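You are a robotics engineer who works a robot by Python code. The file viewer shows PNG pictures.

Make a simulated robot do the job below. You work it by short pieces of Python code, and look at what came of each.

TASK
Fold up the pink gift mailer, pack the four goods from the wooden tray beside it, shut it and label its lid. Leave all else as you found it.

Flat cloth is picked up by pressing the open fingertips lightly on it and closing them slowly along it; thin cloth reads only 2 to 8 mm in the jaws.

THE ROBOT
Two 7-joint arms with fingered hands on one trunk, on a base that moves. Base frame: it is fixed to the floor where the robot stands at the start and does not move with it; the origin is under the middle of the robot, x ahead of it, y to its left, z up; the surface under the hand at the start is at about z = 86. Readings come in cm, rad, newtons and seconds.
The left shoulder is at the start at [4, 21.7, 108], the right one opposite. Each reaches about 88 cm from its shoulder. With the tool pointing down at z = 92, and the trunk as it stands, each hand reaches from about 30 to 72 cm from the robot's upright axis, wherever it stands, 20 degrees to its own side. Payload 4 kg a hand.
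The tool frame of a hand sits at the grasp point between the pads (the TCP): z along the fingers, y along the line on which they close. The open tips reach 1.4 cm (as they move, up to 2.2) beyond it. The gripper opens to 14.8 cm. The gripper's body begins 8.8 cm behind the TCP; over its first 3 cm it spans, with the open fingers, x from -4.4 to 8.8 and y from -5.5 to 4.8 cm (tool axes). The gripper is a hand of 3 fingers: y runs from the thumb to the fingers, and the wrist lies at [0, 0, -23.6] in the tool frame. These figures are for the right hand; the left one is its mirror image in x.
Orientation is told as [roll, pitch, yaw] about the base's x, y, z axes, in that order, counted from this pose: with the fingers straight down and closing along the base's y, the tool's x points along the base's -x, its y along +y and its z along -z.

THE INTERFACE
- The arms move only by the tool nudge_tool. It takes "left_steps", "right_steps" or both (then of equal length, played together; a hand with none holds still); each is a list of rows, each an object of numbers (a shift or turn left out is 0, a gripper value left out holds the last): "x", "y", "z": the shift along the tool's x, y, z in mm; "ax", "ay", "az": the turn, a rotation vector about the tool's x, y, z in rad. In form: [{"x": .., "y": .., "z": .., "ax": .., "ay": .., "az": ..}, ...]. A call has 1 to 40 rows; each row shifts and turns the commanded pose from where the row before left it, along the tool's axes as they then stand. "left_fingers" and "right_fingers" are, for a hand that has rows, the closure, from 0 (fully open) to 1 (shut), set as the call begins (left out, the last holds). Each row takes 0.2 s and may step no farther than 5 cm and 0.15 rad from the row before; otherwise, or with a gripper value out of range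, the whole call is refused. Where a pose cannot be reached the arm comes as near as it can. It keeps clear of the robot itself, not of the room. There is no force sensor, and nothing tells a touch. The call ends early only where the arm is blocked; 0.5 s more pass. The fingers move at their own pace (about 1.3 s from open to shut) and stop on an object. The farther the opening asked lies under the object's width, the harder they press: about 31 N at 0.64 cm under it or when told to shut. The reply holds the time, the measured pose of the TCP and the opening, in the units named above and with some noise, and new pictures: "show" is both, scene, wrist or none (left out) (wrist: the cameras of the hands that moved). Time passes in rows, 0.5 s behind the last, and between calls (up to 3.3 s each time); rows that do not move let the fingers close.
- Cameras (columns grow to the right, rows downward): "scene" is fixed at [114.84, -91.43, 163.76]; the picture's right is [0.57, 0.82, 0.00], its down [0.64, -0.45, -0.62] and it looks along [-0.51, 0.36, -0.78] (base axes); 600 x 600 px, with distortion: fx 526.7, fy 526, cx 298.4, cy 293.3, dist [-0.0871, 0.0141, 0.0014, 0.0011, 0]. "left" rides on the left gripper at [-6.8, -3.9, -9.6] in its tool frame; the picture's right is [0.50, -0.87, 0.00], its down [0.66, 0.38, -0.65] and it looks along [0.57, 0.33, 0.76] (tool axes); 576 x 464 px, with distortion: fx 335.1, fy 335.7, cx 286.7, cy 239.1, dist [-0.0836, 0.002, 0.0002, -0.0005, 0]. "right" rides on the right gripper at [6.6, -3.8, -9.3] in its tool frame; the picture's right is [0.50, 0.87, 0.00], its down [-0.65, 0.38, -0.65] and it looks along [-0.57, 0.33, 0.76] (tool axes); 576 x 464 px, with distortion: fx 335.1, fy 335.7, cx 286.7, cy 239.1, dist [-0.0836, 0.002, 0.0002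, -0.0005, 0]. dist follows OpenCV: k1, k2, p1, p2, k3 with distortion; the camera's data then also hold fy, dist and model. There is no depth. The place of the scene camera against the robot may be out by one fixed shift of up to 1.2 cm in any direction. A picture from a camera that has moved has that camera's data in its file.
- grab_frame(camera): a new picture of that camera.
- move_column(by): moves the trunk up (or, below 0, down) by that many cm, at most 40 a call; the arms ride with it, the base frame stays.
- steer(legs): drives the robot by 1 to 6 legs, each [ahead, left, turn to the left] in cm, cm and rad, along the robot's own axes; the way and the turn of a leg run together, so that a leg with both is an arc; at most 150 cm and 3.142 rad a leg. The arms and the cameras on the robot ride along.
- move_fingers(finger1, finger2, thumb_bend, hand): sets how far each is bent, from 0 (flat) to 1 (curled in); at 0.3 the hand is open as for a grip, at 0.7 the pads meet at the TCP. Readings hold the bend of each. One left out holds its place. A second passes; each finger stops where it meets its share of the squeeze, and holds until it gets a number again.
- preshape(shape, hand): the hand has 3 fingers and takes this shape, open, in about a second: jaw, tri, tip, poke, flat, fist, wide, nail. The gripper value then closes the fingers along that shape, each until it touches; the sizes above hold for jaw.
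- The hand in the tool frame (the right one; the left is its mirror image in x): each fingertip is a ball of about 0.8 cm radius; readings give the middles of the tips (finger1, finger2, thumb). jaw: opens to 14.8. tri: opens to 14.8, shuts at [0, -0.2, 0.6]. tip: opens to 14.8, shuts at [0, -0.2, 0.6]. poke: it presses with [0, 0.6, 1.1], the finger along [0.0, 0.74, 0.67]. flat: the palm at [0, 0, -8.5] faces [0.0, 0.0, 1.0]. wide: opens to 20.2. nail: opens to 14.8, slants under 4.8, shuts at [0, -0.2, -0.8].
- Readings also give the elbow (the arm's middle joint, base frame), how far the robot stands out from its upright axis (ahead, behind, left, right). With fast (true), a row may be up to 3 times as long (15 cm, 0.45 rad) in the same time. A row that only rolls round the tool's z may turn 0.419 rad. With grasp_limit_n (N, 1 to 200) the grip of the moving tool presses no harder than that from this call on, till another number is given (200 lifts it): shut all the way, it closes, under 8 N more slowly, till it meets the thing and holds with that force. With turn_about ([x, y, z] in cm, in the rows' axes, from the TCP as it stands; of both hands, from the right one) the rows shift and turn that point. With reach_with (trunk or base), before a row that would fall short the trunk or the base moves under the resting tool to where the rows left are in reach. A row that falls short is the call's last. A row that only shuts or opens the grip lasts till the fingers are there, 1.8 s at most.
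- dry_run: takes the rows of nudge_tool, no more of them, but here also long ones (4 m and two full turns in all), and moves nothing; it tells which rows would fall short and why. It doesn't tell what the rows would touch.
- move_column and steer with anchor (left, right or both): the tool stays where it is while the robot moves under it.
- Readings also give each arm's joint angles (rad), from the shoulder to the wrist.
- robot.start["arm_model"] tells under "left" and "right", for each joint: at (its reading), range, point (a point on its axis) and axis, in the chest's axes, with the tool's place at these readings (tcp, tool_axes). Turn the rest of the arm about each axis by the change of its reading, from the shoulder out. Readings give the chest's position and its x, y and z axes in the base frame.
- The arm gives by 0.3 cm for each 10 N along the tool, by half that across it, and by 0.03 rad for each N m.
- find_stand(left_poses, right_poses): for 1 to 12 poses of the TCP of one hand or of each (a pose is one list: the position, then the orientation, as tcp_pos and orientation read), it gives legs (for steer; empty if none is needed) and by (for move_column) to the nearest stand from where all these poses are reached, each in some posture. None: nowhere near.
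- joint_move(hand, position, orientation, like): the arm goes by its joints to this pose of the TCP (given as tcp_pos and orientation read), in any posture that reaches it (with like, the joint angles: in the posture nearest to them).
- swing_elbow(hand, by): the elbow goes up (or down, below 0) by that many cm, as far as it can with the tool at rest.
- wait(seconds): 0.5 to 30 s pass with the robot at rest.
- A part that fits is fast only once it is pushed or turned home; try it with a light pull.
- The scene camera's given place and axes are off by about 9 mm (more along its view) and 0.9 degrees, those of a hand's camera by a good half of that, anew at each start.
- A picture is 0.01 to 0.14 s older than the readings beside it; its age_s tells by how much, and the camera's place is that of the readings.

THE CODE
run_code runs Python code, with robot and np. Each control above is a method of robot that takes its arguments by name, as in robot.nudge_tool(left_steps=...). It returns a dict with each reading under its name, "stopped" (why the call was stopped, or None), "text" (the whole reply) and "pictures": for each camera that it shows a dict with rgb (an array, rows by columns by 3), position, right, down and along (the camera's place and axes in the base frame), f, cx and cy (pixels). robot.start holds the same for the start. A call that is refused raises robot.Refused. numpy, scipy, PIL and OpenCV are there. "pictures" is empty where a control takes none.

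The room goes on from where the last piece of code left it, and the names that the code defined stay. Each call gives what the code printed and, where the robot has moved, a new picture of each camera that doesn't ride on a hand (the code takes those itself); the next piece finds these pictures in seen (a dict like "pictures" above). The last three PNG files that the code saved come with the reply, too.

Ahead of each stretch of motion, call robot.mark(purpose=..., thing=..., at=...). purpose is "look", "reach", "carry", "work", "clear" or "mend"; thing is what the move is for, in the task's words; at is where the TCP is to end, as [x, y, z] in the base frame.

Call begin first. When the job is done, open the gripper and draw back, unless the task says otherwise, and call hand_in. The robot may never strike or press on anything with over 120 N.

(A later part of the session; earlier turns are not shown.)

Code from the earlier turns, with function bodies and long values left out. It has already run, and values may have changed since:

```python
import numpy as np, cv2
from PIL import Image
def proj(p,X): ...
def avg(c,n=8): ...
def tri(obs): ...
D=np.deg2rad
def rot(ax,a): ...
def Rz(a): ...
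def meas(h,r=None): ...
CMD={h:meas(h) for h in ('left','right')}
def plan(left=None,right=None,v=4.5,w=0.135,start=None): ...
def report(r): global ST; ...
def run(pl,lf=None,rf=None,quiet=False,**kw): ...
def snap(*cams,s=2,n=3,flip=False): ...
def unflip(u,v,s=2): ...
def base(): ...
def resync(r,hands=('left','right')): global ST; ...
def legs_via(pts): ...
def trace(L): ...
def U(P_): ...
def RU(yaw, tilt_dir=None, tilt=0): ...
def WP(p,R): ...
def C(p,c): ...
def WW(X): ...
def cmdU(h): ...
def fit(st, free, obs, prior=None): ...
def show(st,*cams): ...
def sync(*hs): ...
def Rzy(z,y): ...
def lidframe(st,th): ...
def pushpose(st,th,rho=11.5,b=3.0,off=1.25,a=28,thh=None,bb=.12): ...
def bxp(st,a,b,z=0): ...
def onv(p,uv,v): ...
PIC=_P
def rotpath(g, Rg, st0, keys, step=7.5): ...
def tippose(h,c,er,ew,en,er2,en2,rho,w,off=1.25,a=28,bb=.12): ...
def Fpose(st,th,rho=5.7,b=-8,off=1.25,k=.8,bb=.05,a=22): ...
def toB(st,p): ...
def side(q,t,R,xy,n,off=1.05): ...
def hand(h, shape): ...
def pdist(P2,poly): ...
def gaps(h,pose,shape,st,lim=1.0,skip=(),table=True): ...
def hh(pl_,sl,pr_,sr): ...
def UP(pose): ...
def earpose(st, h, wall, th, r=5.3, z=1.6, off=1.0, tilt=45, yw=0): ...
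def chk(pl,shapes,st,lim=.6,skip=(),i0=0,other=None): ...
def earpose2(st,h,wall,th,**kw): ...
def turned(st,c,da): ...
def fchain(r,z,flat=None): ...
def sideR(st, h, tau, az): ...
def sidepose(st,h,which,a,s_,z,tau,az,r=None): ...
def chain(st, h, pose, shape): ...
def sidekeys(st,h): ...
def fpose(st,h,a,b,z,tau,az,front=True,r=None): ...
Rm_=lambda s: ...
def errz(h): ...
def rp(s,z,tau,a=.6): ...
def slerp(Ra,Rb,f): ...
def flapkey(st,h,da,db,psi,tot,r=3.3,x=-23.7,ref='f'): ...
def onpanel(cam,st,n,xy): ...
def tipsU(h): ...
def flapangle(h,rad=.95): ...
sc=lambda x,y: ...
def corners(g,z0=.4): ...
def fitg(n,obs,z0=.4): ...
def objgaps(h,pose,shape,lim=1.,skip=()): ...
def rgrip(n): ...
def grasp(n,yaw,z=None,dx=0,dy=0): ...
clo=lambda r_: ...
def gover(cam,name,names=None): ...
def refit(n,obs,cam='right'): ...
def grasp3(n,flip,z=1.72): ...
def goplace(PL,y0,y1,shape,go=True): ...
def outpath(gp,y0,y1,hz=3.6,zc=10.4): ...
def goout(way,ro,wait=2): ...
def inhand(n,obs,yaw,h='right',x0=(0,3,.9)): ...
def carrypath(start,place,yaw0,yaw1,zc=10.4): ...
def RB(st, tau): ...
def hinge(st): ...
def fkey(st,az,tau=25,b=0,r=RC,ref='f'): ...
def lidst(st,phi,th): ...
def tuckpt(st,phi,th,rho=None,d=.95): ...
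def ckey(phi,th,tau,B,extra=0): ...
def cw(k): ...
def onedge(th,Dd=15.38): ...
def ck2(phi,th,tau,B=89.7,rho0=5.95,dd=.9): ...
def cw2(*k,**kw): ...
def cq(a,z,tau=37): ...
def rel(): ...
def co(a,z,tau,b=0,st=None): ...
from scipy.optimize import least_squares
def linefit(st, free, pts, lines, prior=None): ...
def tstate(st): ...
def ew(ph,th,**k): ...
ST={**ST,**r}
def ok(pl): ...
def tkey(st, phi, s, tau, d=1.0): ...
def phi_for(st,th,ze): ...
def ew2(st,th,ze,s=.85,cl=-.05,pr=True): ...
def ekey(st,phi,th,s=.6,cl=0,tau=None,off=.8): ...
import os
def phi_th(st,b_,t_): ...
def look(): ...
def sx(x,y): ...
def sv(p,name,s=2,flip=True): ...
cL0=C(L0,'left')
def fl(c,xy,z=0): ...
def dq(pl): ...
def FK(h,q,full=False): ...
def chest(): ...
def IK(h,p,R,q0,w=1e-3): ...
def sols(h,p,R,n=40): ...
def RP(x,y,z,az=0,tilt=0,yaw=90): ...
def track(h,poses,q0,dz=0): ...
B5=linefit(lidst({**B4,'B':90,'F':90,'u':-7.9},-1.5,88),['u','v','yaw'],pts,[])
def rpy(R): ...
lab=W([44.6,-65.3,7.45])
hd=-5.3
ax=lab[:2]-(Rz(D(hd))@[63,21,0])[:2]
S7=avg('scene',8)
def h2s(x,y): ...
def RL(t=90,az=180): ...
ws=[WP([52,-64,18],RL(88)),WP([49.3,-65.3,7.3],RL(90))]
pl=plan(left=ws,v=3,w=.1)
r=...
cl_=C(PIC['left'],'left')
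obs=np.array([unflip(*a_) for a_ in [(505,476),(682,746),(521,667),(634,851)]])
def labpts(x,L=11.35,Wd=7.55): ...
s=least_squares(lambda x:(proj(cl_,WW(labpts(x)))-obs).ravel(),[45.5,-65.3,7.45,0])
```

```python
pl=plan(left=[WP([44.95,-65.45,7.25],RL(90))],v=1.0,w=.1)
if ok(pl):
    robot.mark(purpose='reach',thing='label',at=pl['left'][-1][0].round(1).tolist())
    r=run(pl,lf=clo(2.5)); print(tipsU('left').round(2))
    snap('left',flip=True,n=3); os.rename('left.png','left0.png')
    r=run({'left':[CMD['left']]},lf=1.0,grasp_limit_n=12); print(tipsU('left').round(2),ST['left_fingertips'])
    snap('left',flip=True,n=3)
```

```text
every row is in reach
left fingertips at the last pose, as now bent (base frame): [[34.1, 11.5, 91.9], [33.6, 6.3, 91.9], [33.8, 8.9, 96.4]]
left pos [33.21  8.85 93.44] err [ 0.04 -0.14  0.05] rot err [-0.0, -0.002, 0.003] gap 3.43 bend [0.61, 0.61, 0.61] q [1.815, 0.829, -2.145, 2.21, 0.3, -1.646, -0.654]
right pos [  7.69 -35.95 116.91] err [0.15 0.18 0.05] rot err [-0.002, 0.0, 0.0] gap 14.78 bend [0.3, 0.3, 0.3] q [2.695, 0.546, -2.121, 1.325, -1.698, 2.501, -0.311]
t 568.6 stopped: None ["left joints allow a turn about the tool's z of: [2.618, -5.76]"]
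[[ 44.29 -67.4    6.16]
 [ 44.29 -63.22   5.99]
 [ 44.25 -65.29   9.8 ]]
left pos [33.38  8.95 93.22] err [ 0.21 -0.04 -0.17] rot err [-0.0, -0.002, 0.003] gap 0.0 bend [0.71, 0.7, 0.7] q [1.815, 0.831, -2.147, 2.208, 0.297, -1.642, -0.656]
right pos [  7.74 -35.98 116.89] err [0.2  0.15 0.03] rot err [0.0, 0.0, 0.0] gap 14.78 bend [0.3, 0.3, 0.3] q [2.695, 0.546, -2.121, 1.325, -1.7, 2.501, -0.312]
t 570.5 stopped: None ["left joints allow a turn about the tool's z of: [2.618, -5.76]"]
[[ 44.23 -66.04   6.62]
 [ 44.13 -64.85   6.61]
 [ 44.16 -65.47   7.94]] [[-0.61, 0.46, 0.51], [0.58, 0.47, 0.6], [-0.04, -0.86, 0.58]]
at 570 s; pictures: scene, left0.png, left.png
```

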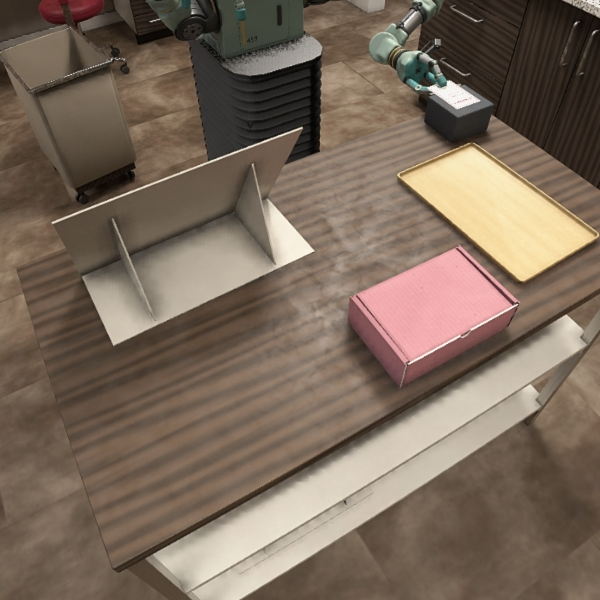

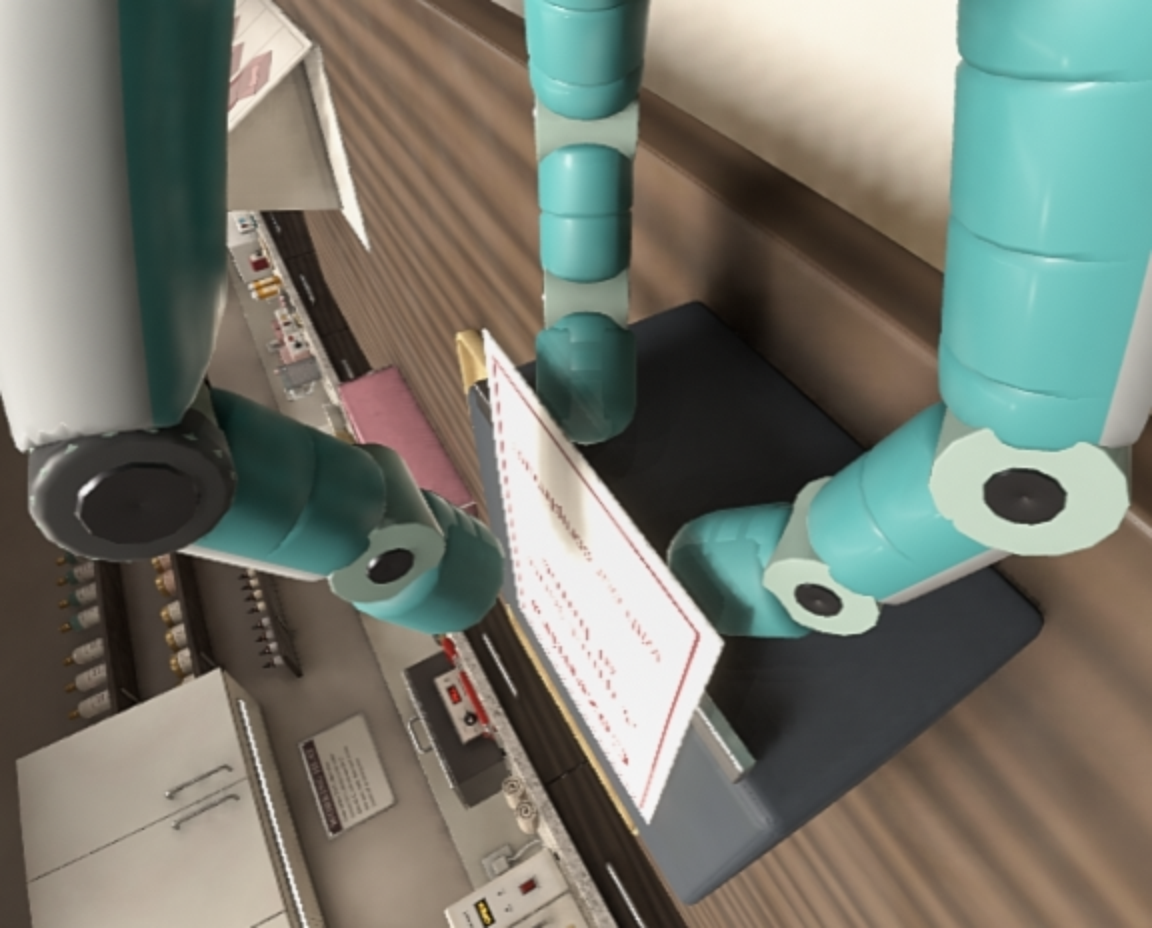

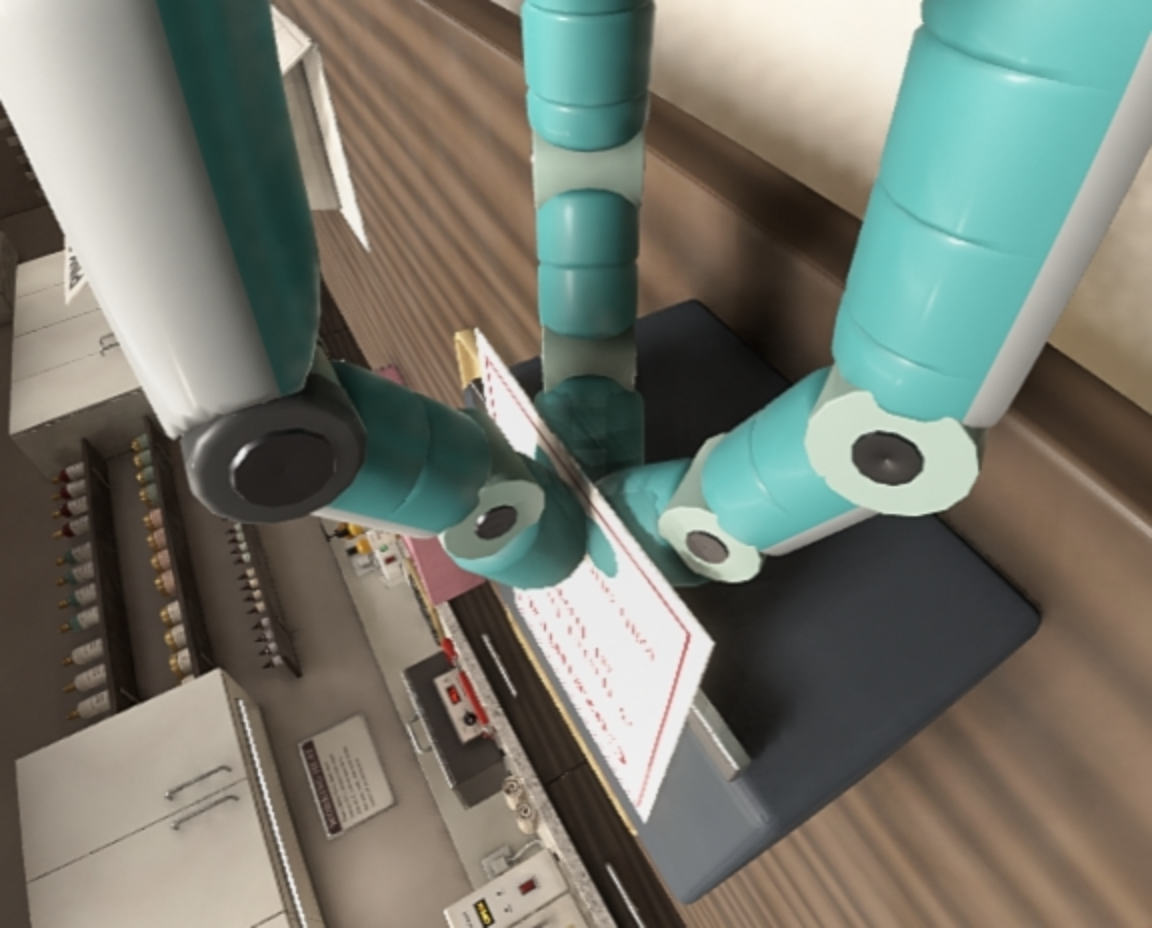

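```python
pl=plan(left=[WP([45.4,-65.45,9.3],RL(90))],v=.35,w=.1)
if ok(pl):
    robot.mark(purpose='carry',thing='label',at=pl['left'][-1][0].round(1).tolist())
    r=run(pl); print(tipsU('left').round(2),ST['left_fingertips'])
    snap('left',flip=True,n=3); PIC['scene']=avg('scene',5)
    Image.fromarray(PIC['scene']['rgb'][20:160,380:520]).resize((980,980),Image.BICUBIC).save('sc.png')
```

```text
every row is in reach
left fingertips at the last pose, as now bent (base frame): [[33.4, 9.6, 95.0], [33.3, 8.4, 95.0], [33.4, 9.0, 96.2]]
left pos [32.85  9.15 95.31] err [ 0.13  0.11 -0.13] rot err [-0.0, -0.002, 0.003] gap 0.0 bend [0.71, 0.7, 0.7] q [1.878, 0.838, -2.149, 2.239, 0.351, -1.642, -0.672]
right pos [  7.7  -35.95 116.91] err [0.16 0.18 0.05] rot err [0.0, 0.0, 0.0] gap 14.78 bend [0.3, 0.3, 0.3] q [2.697, 0.545, -2.122, 1.323, -1.7, 2.501, -0.314]
t 572.3 stopped: None ["left joints allow a turn about the tool's z of: [2.618, -5.76]"]
[[ 44.77 -66.19   8.71]
 [ 44.7  -65.06   8.77]
 [ 44.74 -65.56   9.8 ]] [[-0.61, 0.46, 0.51], [0.52, 0.4, 0.58], [0.02, -0.63, 0.55]]
at 572 s; pictures: scene, left.png, sc.png
```

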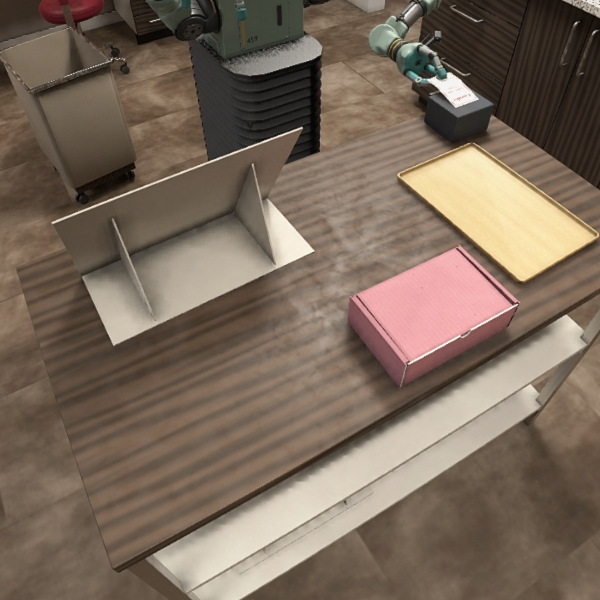

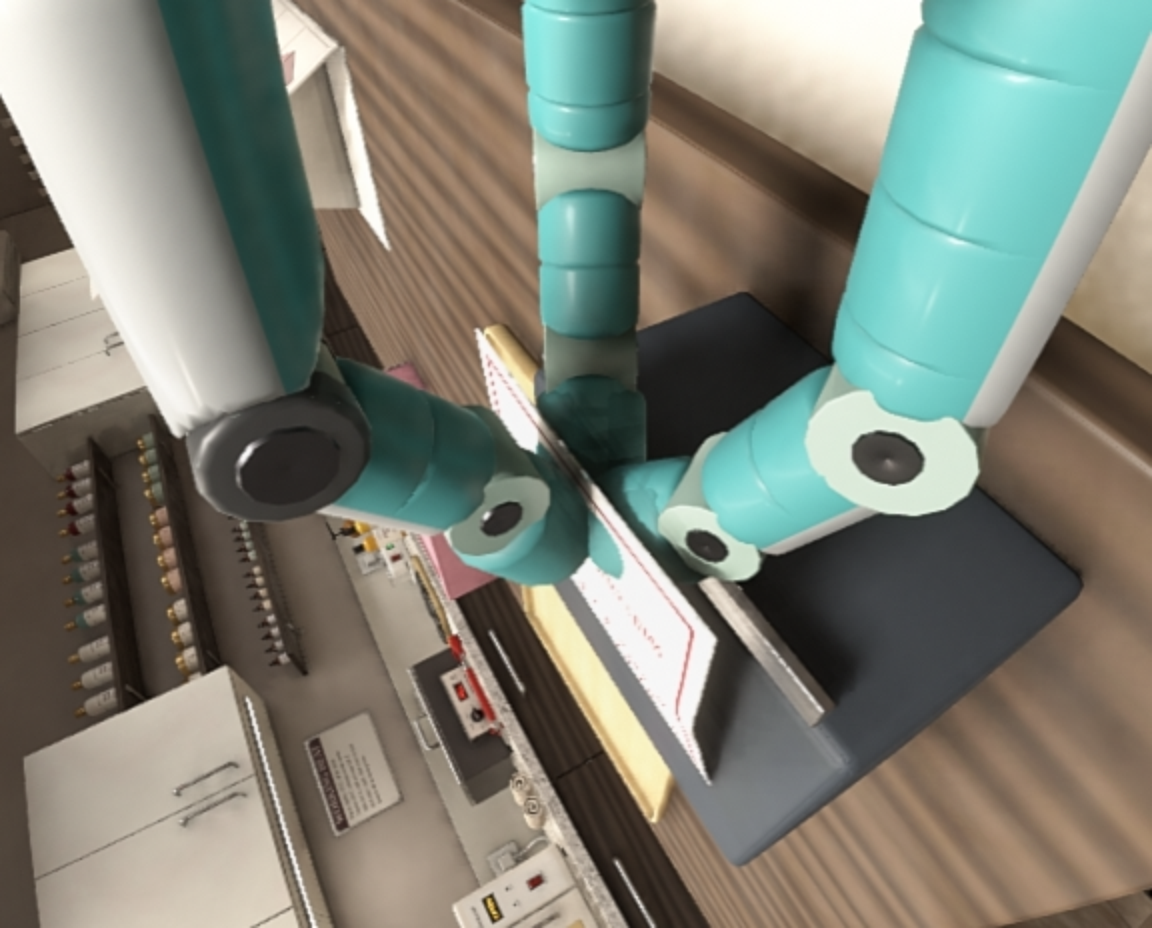

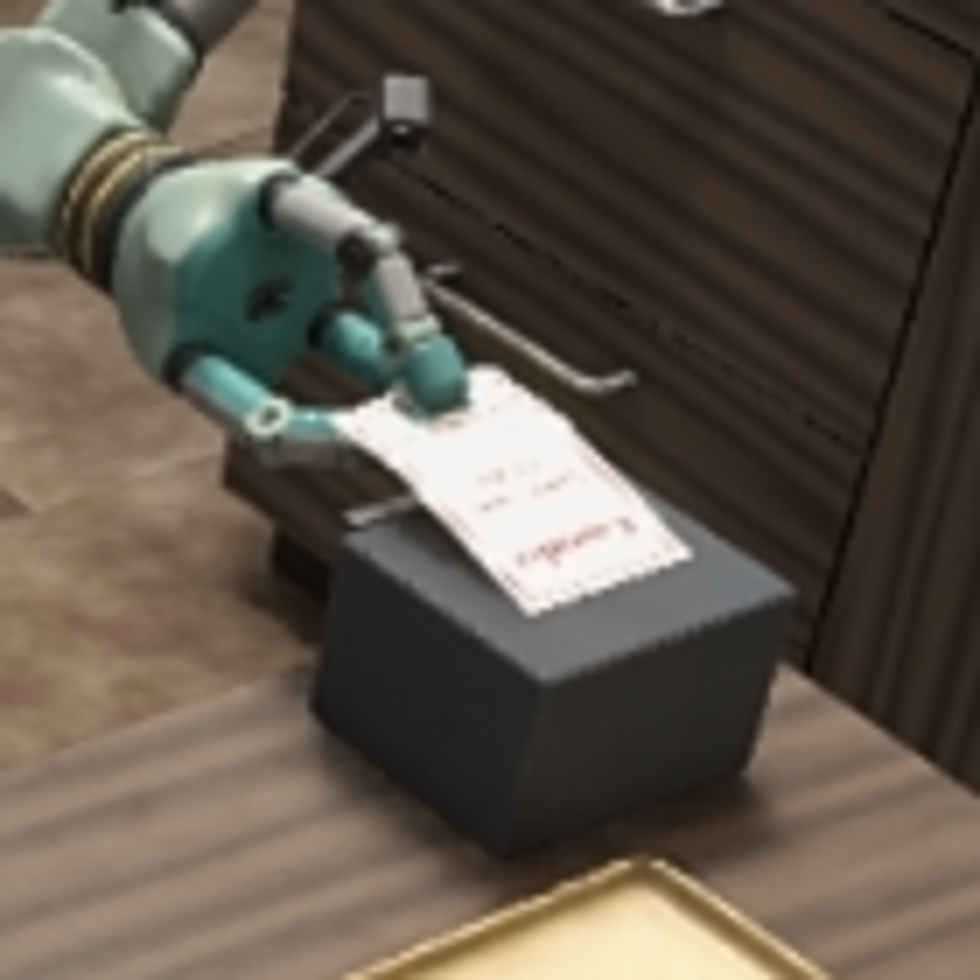

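```python
pl=plan(left=[WP([46.2,-65.45,12],RL(90)),WP([47.5,-65.45,17],RL(90))],v=.9,w=.1)
if ok(pl):
    robot.mark(purpose='carry',thing='label',at=pl['left'][-1][0].round(1).tolist())
    r=run(pl); print(tipsU('left').round(2),ST['left_fingertips'])
    snap('left',flip=True,n=3); PIC['scene']=avg('scene',5)
    Image.fromarray(PIC['scene']['rgb'][0:140,380:520]).resize((980,980),Image.BICUBIC).save('sc.png')
```

```text
every row is in reach
left fingertips at the last pose, as now bent (base frame): [[31.3, 9.8, 102.7], [31.2, 8.7, 102.7], [31.3, 9.2, 103.8]]
left pos [ 30.76   9.29 103.2 ] err [0.13 0.06 0.06] rot err [-0.0, -0.002, 0.003] gap 0.0 bend [0.71, 0.7, 0.7] q [2.084, 0.878, -2.096, 2.323, 0.565, -1.611, -0.784]
right pos [  7.7  -35.94 116.91] err [0.16 0.19 0.05] rot err [-0.002, 0.0, 0.0] gap 14.78 bend [0.3, 0.3, 0.3] q [2.698, 0.541, -2.126, 1.316, -1.7, 2.506, -0.323]
t 574.7 stopped: None ["left joints allow a turn about the tool's z of: [2.618, -5.934]"]
[[ 46.87 -66.13  16.6 ]
 [ 46.8  -65.    16.66]
 [ 46.83 -65.5   17.69]] [[-0.61, 0.46, 0.51], [0.52, 0.4, 0.58], [0.02, -0.63, 0.55]]
at 575 s; pictures: scene, left.png, sc.png
```

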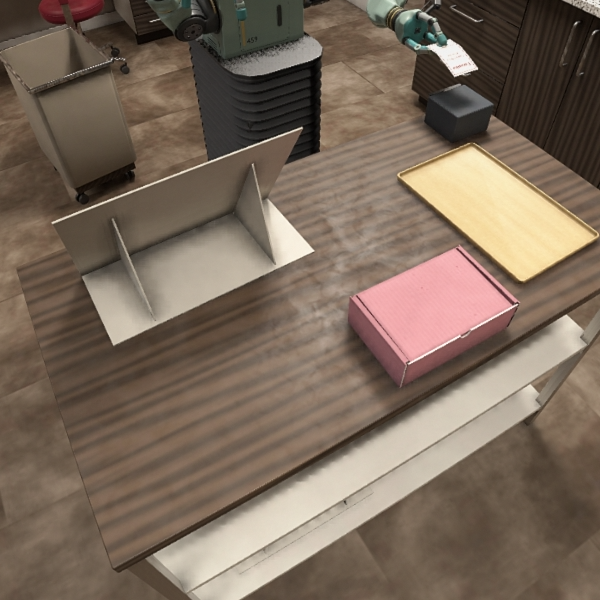

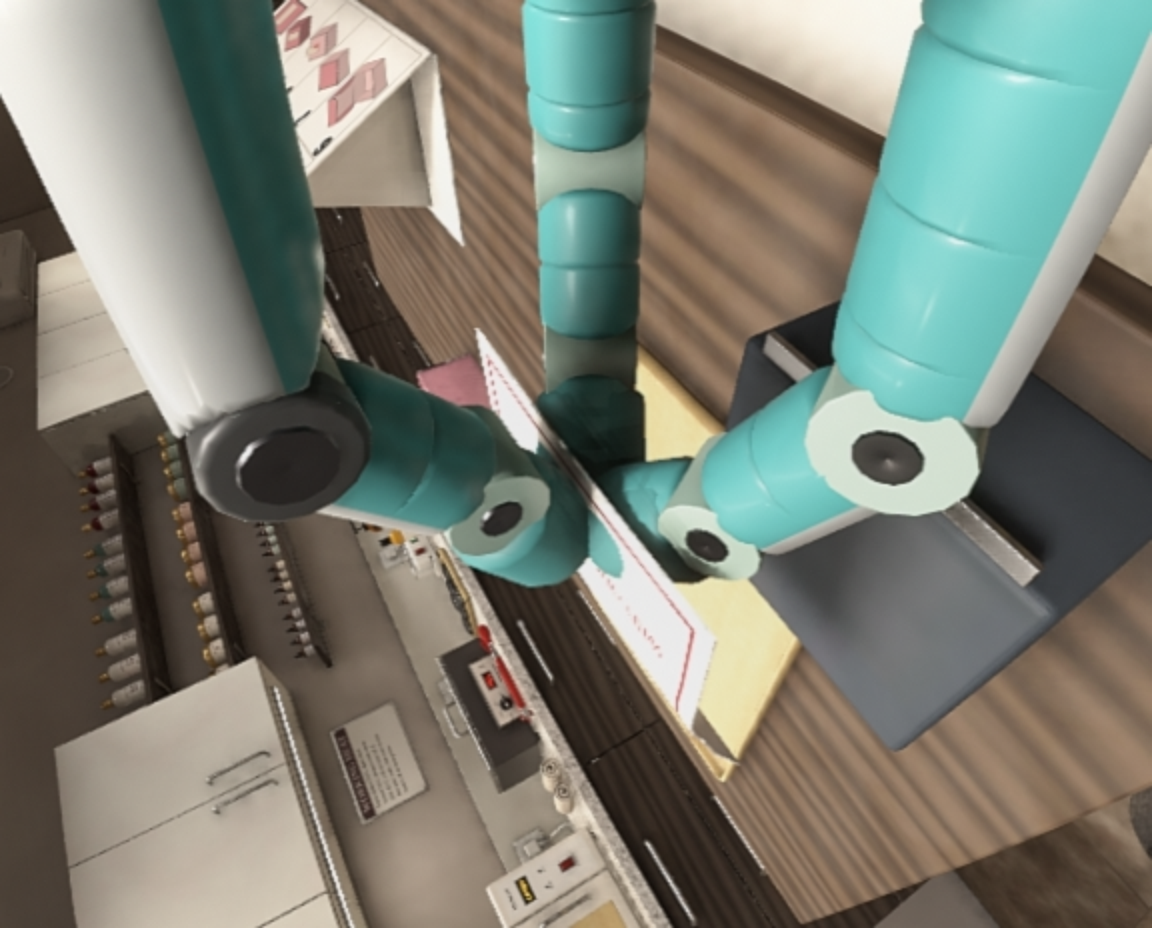

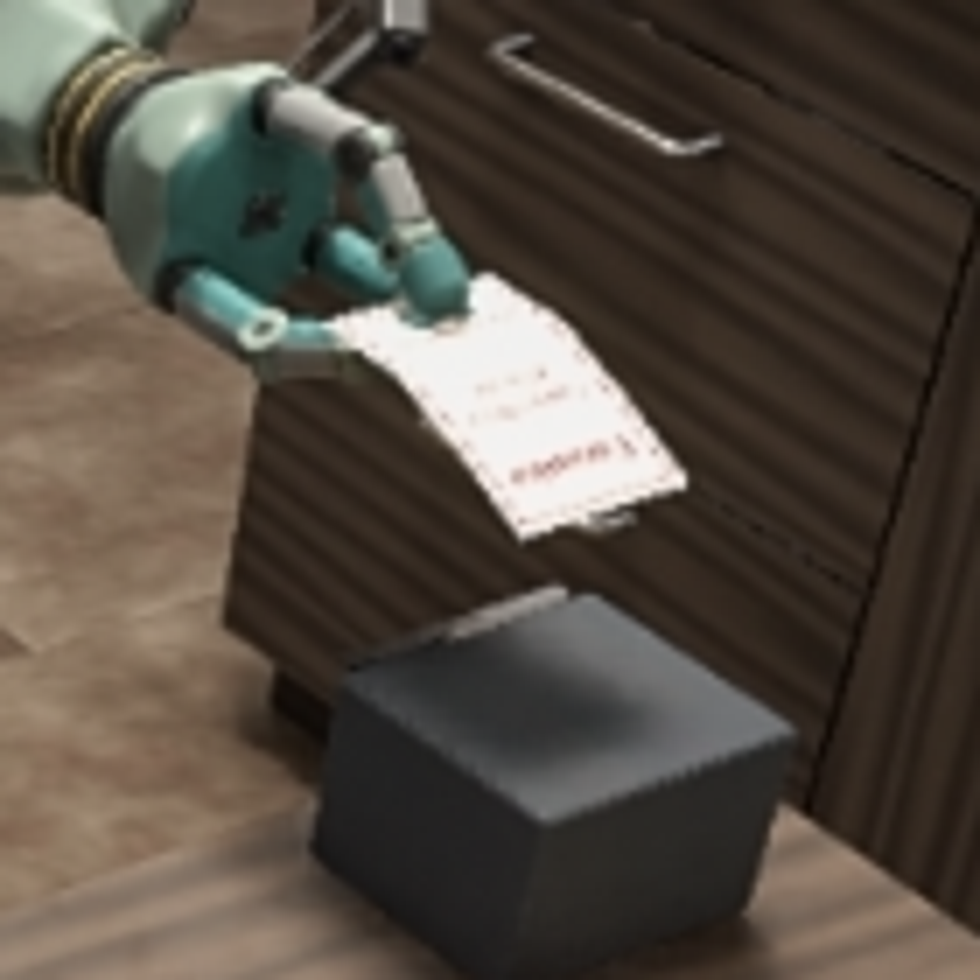

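```python
PIC['left']=avg('left',8); PIC['scene']=avg('scene',8)
a=PIC['left']['rgb'][::-1,::-1][290:410,290:400]
Image.fromarray(a).resize((990,1080),Image.BICUBIC).save('a.png')
cl_=C(PIC['left'],'left'); cS=C(PIC['scene'],'scene'); pT,RT_=meas('left')
def s7(x,y): return np.array([380+(x+.5)/7-.5,(y+.5)/7-.5])
def chain(x,Ls,Wd=7.55):
    # tool frame; x: lateral,up(y),z of the near edge centre, yaw, roll, angles
    R_=rot([0,1,0],x[3])@rot([0,0,1],x[4]); P_=[np.zeros(3)]
    for L_,t in zip(Ls,x[5:]): P_.append(P_[-1]+L_*np.array([0,np.sin(t),np.cos(t)]))
    P_=np.array(P_); return np.array([[x[:3]+R_@(p+[s*Wd/2,0,0]) for s in (1,-1)] for p in P_])
oL=[((0,0),(477,329)),((0,1),(718,642)),((1,1),(692,727)),((3,1),(740,762))]
oS=[((0,0),(333,322)),((0,1),(490,272)),((1,0),(393,375)),((1,1),(565,318)),((3,0),(520,542)),((3,1),(688,484))]
def res(y):
    Ls=[y[8],(11.35-y[8])/2,(11.35-y[8])/2]; X=chain(y[:8],Ls); f=lambda ij:(pT+RT_@X[ij])[None]
    r=[(proj(cl_,f(ij))[0]-unflip(*xy))/1.5 for ij,xy in oL]+[(proj(cS,f(ij))[0]+y[9:11]-s7(*xy))/.6 for ij,xy in oS]
    return np.r_[np.concatenate(r),y[9:11]/2,(y[7]-y[6]-.1)/.1]
s=least_squares(res,[0,-.15,-.7,0,0,0,.3,.4,3.8,0,0]); LB=s.x; print(s.x.round(3),np.rad2deg(s.x[3:8]).round(1),s.fun.round(1))
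print(chain(LB[:8],[LB[8],(11.35-LB[8])/2,(11.35-LB[8])/2]).mean(1).round(2))
```

```text
[-0.02 -0.22 -0.96  0.   -0.    0.05  0.33  0.42  3.65  0.01  0.39] [ 0.2 -0.   3.1 18.7 24.1] [-0.4  0.2  0.6 -0.1 -0.1 -0.  -0.4  0.1 -1.3  0.3  1.   0.6  0.6 -0.9 -0.5  0.7  0.2 -0.8  0.   0.   0.   0.2 -0.1]
[[-0.02 -0.22 -0.96]
 [-0.01 -0.02  2.68]
 [ 0.    1.21  6.33]
 [ 0.01  2.79  9.85]]
at 575 s; pictures: a.png
```

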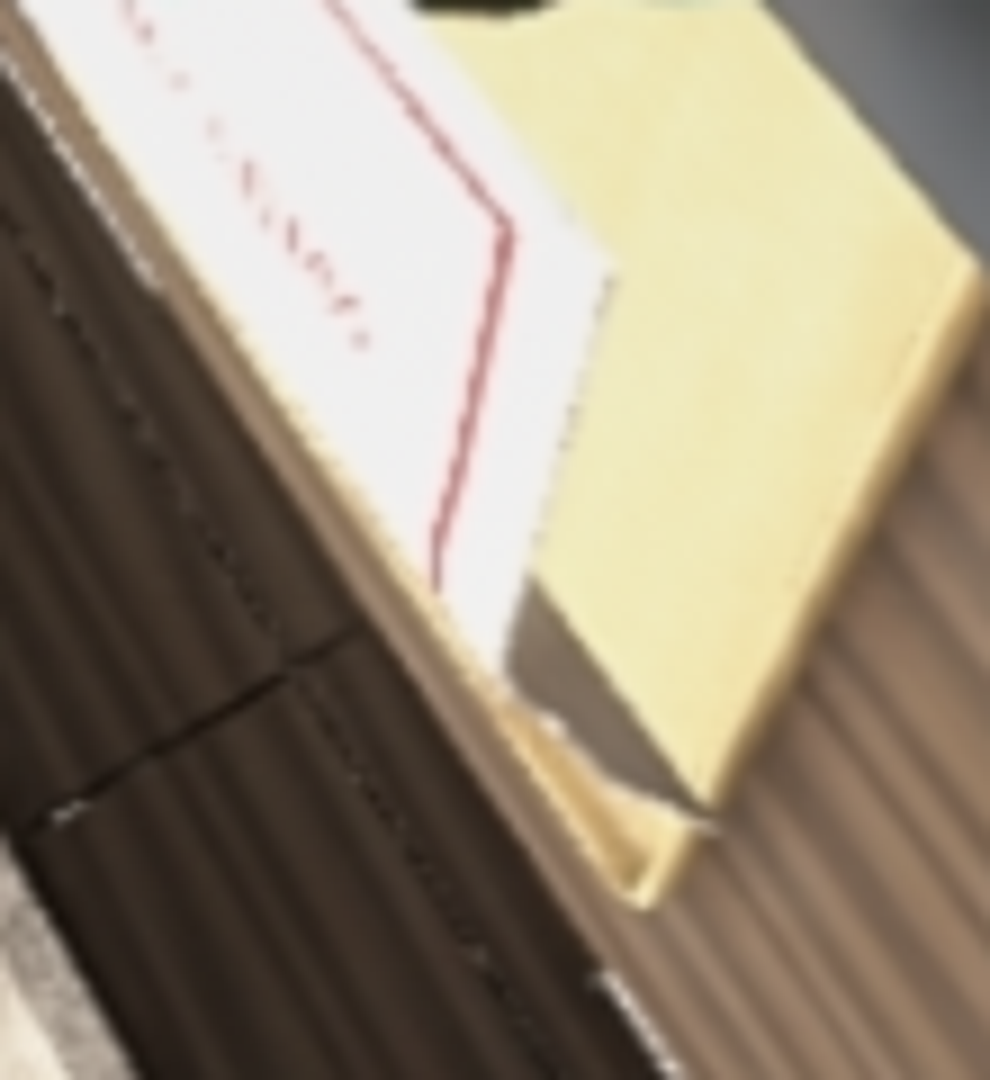

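```python
BX=B5
def LK(st,a,b,z,pitch,dyaw=0): return WP(bxp(st,a,b,z),Rz(D(st['yaw']-180+dyaw))@RU(90,0,90-pitch))
tcp=LK(B5,4.4,2.05,9.3,18)[0]; hd2=174.72+B5['yaw']-180
ax2=tcp[:2]-(Rz(D(hd2))@[49.5,1,0])[:2]; print(tcp,ax2,hd2)
pl=plan(left=[RP(56,16,26,0,90),RP(50,4,36,0,90)],v=2.5,w=.1)
t2=plan(left=[RP(56,16,26,0,90),RP(50,4,36,0,90),RP(49.5,1,13,0,90),RP(49.5,1,9.3,0,70),RP(45,1,11,0,70),RP(44,14,24,0,70)],v=4,w=.14); print(dq(t2))
route2=[(-19,-102,16),(24,-139,78),(98,-143,112),(130,-108,165),(ax2[0],ax2[1],hd2)]
L=legs_via(route2); T_=trace(L)
Tu=np.array([U([x,y,0])[:2] for x,y,_ in T_]); dt=np.hypot(np.maximum(0,np.maximum(-18.3-Tu[:,0],Tu[:,0]-45.2)),np.maximum(0,np.maximum(-77-Tu[:,1],Tu[:,1]-42)))
print('table',[dt[i*20:i*20+20].min().round(1) for i in range(5)],'bed',np.hypot(T_[:,0]-15,T_[:,1]+177).min().round(1),'x range',T_[:,0].min().round(1),T_[:,0].max().round(1),'ymin',T_[:,1].min().round(1))
if ok(pl):
    robot.mark(purpose='carry',thing='label',at=tcp.round(1).tolist())
    r=run(pl); print(U(meas('left')[0]).round(1),ST['stands out'],ST['left_elbow']); snap('left',flip=True)
```

```text
[ 86.22 -40.08  95.44] [135.57 -44.04] 174.25561819011006
left hand would fall short: row 20, 21, 22 (row 20: joint 4 at its end (1 is at the shoulder); short by 2.0 cm and 0.0 rad; the last pose is in reach with the trunk moved
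table [np.float64(42.2), np.float64(38.3), np.float64(40.8), np.float64(40.4), np.float64(43.6)] bed 38.8 x range -31.5 135.6 ymin -146.7
every row is in reach
left fingertips at the last pose, as now bent (base frame): [[19.6, -8.0, 121.7], [19.6, -9.1, 121.7], [19.7, -8.6, 122.8]]
left pos [ 19.11  -8.55 122.07] err [ 0.04  0.05 -0.07] rot err [-0.0, -0.002, 0.0] gap 0.0 bend [0.71, 0.7, 0.7] q [2.552, 0.34, -1.792, 2.187, 1.496, -1.922, -0.613]
right pos [  7.55 -36.08 116.99] err [0.01 0.05 0.13] rot err [0.0, 0.0, 0.0] gap 14.78 bend [0.3, 0.3, 0.3] q [2.693, 0.546, -2.119, 1.325, -1.698, 2.499, -0.311]
t 578.4 stopped: None ["left joints allow a turn about the tool's z of: [2.443, -3.491]"]
[ 57.3 -46.7  35.9] [51.7, 27.6, 37.7, 46.6] [-3.57, 20.59, 129.34]
at 578 s; pictures: scene, left.png
```

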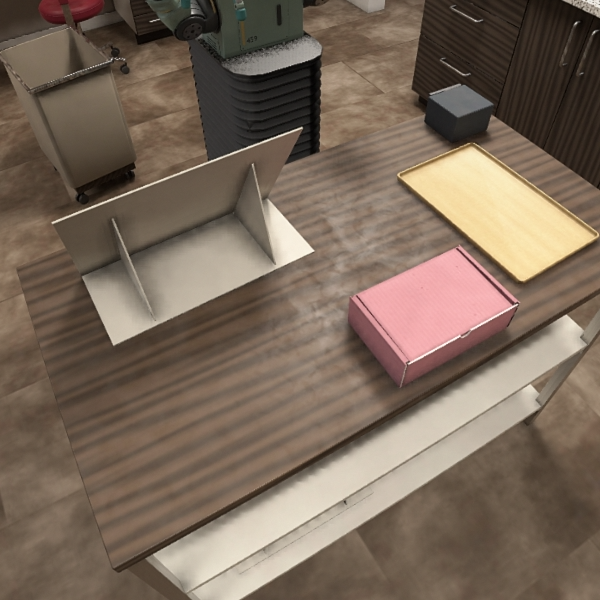

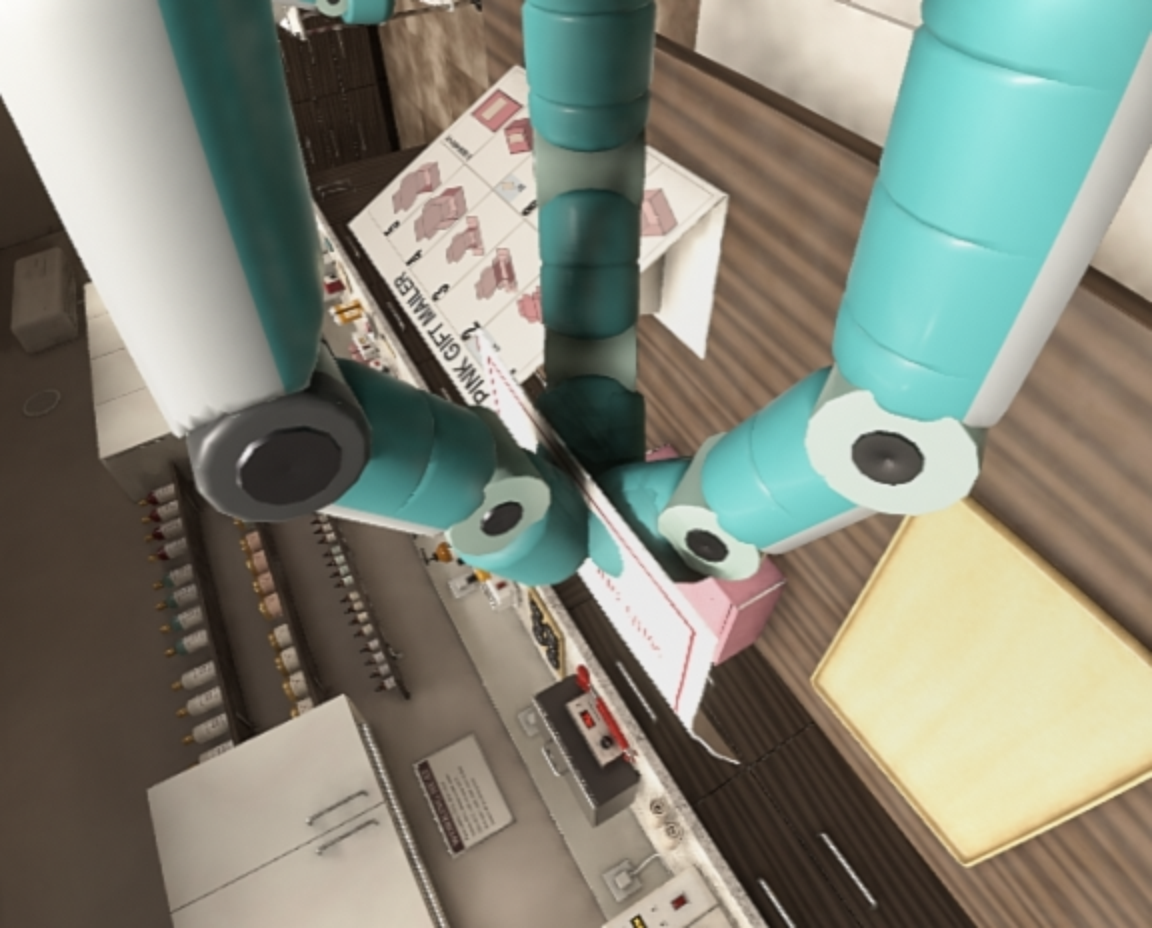

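```python
print(dq(plan(left=[RP(51,-1,13,0,90),RP(51,-1,9.3,0,70),RP(47,-1,11,0,70),RP(47,0,22,0,70)],v=4,w=.14)))
ax2=tcp[:2]-(Rz(D(hd2))@[51,-1,0])[:2]; route2[-1]=(ax2[0],ax2[1],hd2); print(ax2)
r=robot.steer(legs=legs_via(route2[:3])); resync(r); report(r); print(base(),ST['stands out'])
snap('left',flip=True)
```

```text
OK
[136.86 -46.18]
left pos [ 74.8  -99.97 122.04] err [0. 0. 0.] rot err [0.0, 0.0, 0.0] gap 0.0 bend [0.71, 0.7, 0.7] q [2.553, 0.342, -1.792, 2.187, 1.496, -1.922, -0.613]
right pos [104.57 -98.11 116.93] err [0. 0. 0.] rot err [0.0, 0.0, 0.0] gap 14.78 bend [0.3, 0.3, 0.3] q [2.693, 0.546, -2.121, 1.325, -1.698, 2.499, -0.311]
t 590.7 stopped: None ['cut short: leg 2']
[  96.38 -145.07    1.94] [51.7, 27.6, 37.7, 46.7]
at 591 s; pictures: scene, left.png
```

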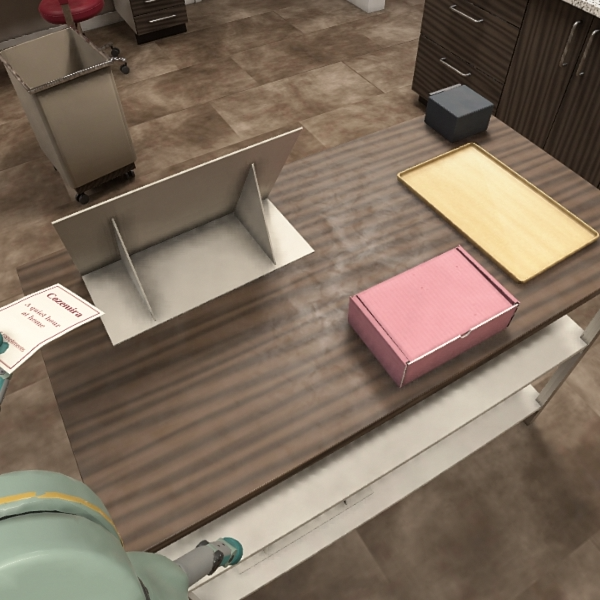

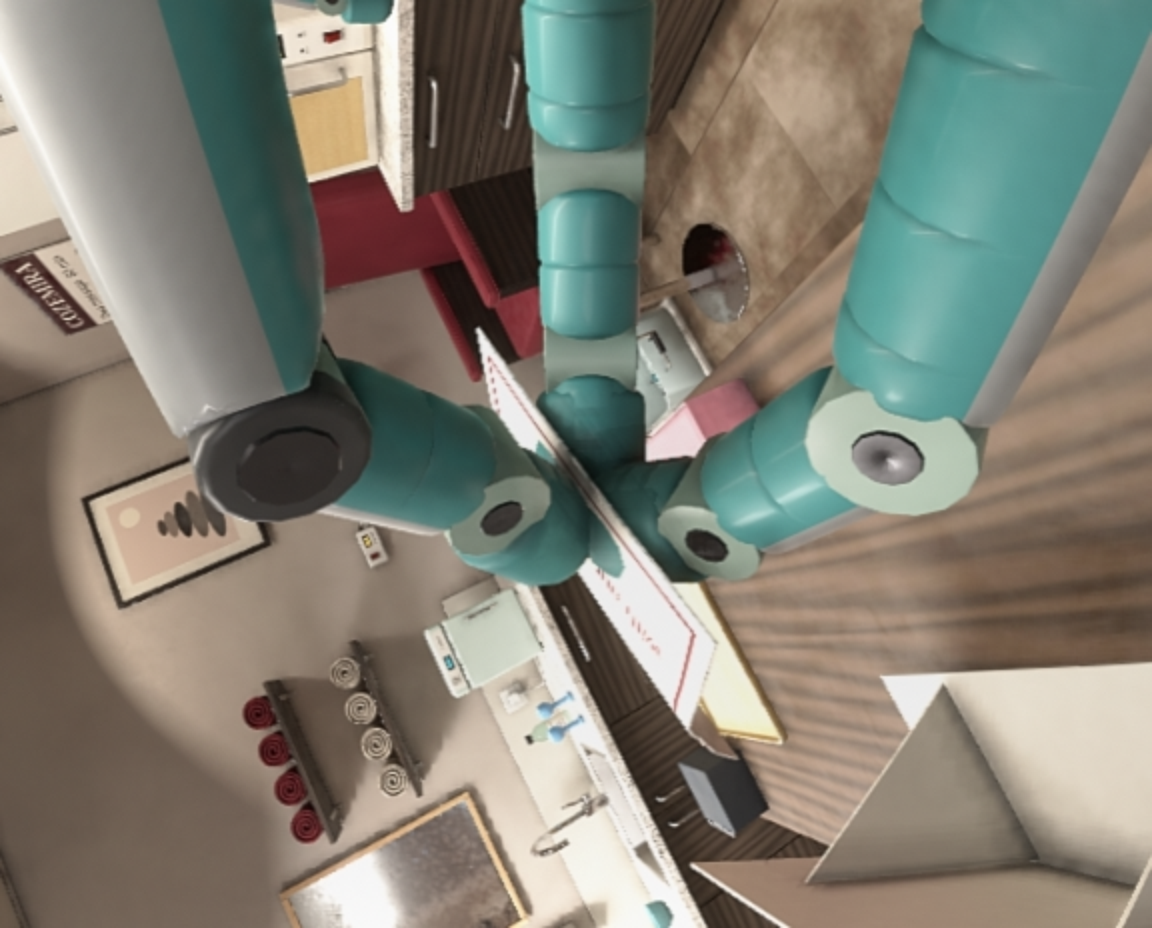

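```python
S8=avg('scene',8)
a=np.vstack([S7['rgb'][235:395,340:530],S8['rgb'][235:395,340:530]])
Image.fromarray(np.hstack([S7['rgb'][235:395,340:530],S8['rgb'][235:395,340:530]])).resize((1520,640),Image.BICUBIC).save('a.png')
r=robot.steer(legs=legs_via(route2[3:])); resync(r); report(r); print(base(),ST['stands out'])
snap('scene','right',flip=True)
```

```text
left pos [ 87.1  -45.13 122.15] err [0. 0. 0.] rot err [0.0, 0.0, 0.0] gap 0.0 bend [0.71, 0.7, 0.7] q [2.553, 0.344, -1.794, 2.189, 1.496, -1.922, -0.613]
right pos [ 99.08 -17.7  117.11] err [0. 0. 0.] rot err [0.0, 0.0, 0.0] gap 14.78 bend [0.3, 0.3, 0.3] q [2.693, 0.545, -2.119, 1.325, -1.698, 2.499, -0.309]
t 597.1 stopped: None []
[137.21 -46.26   3.03] [51.7, 27.6, 38.0, 46.4]
at 597 s; pictures: scene, a.png, scene.png, right.png
```

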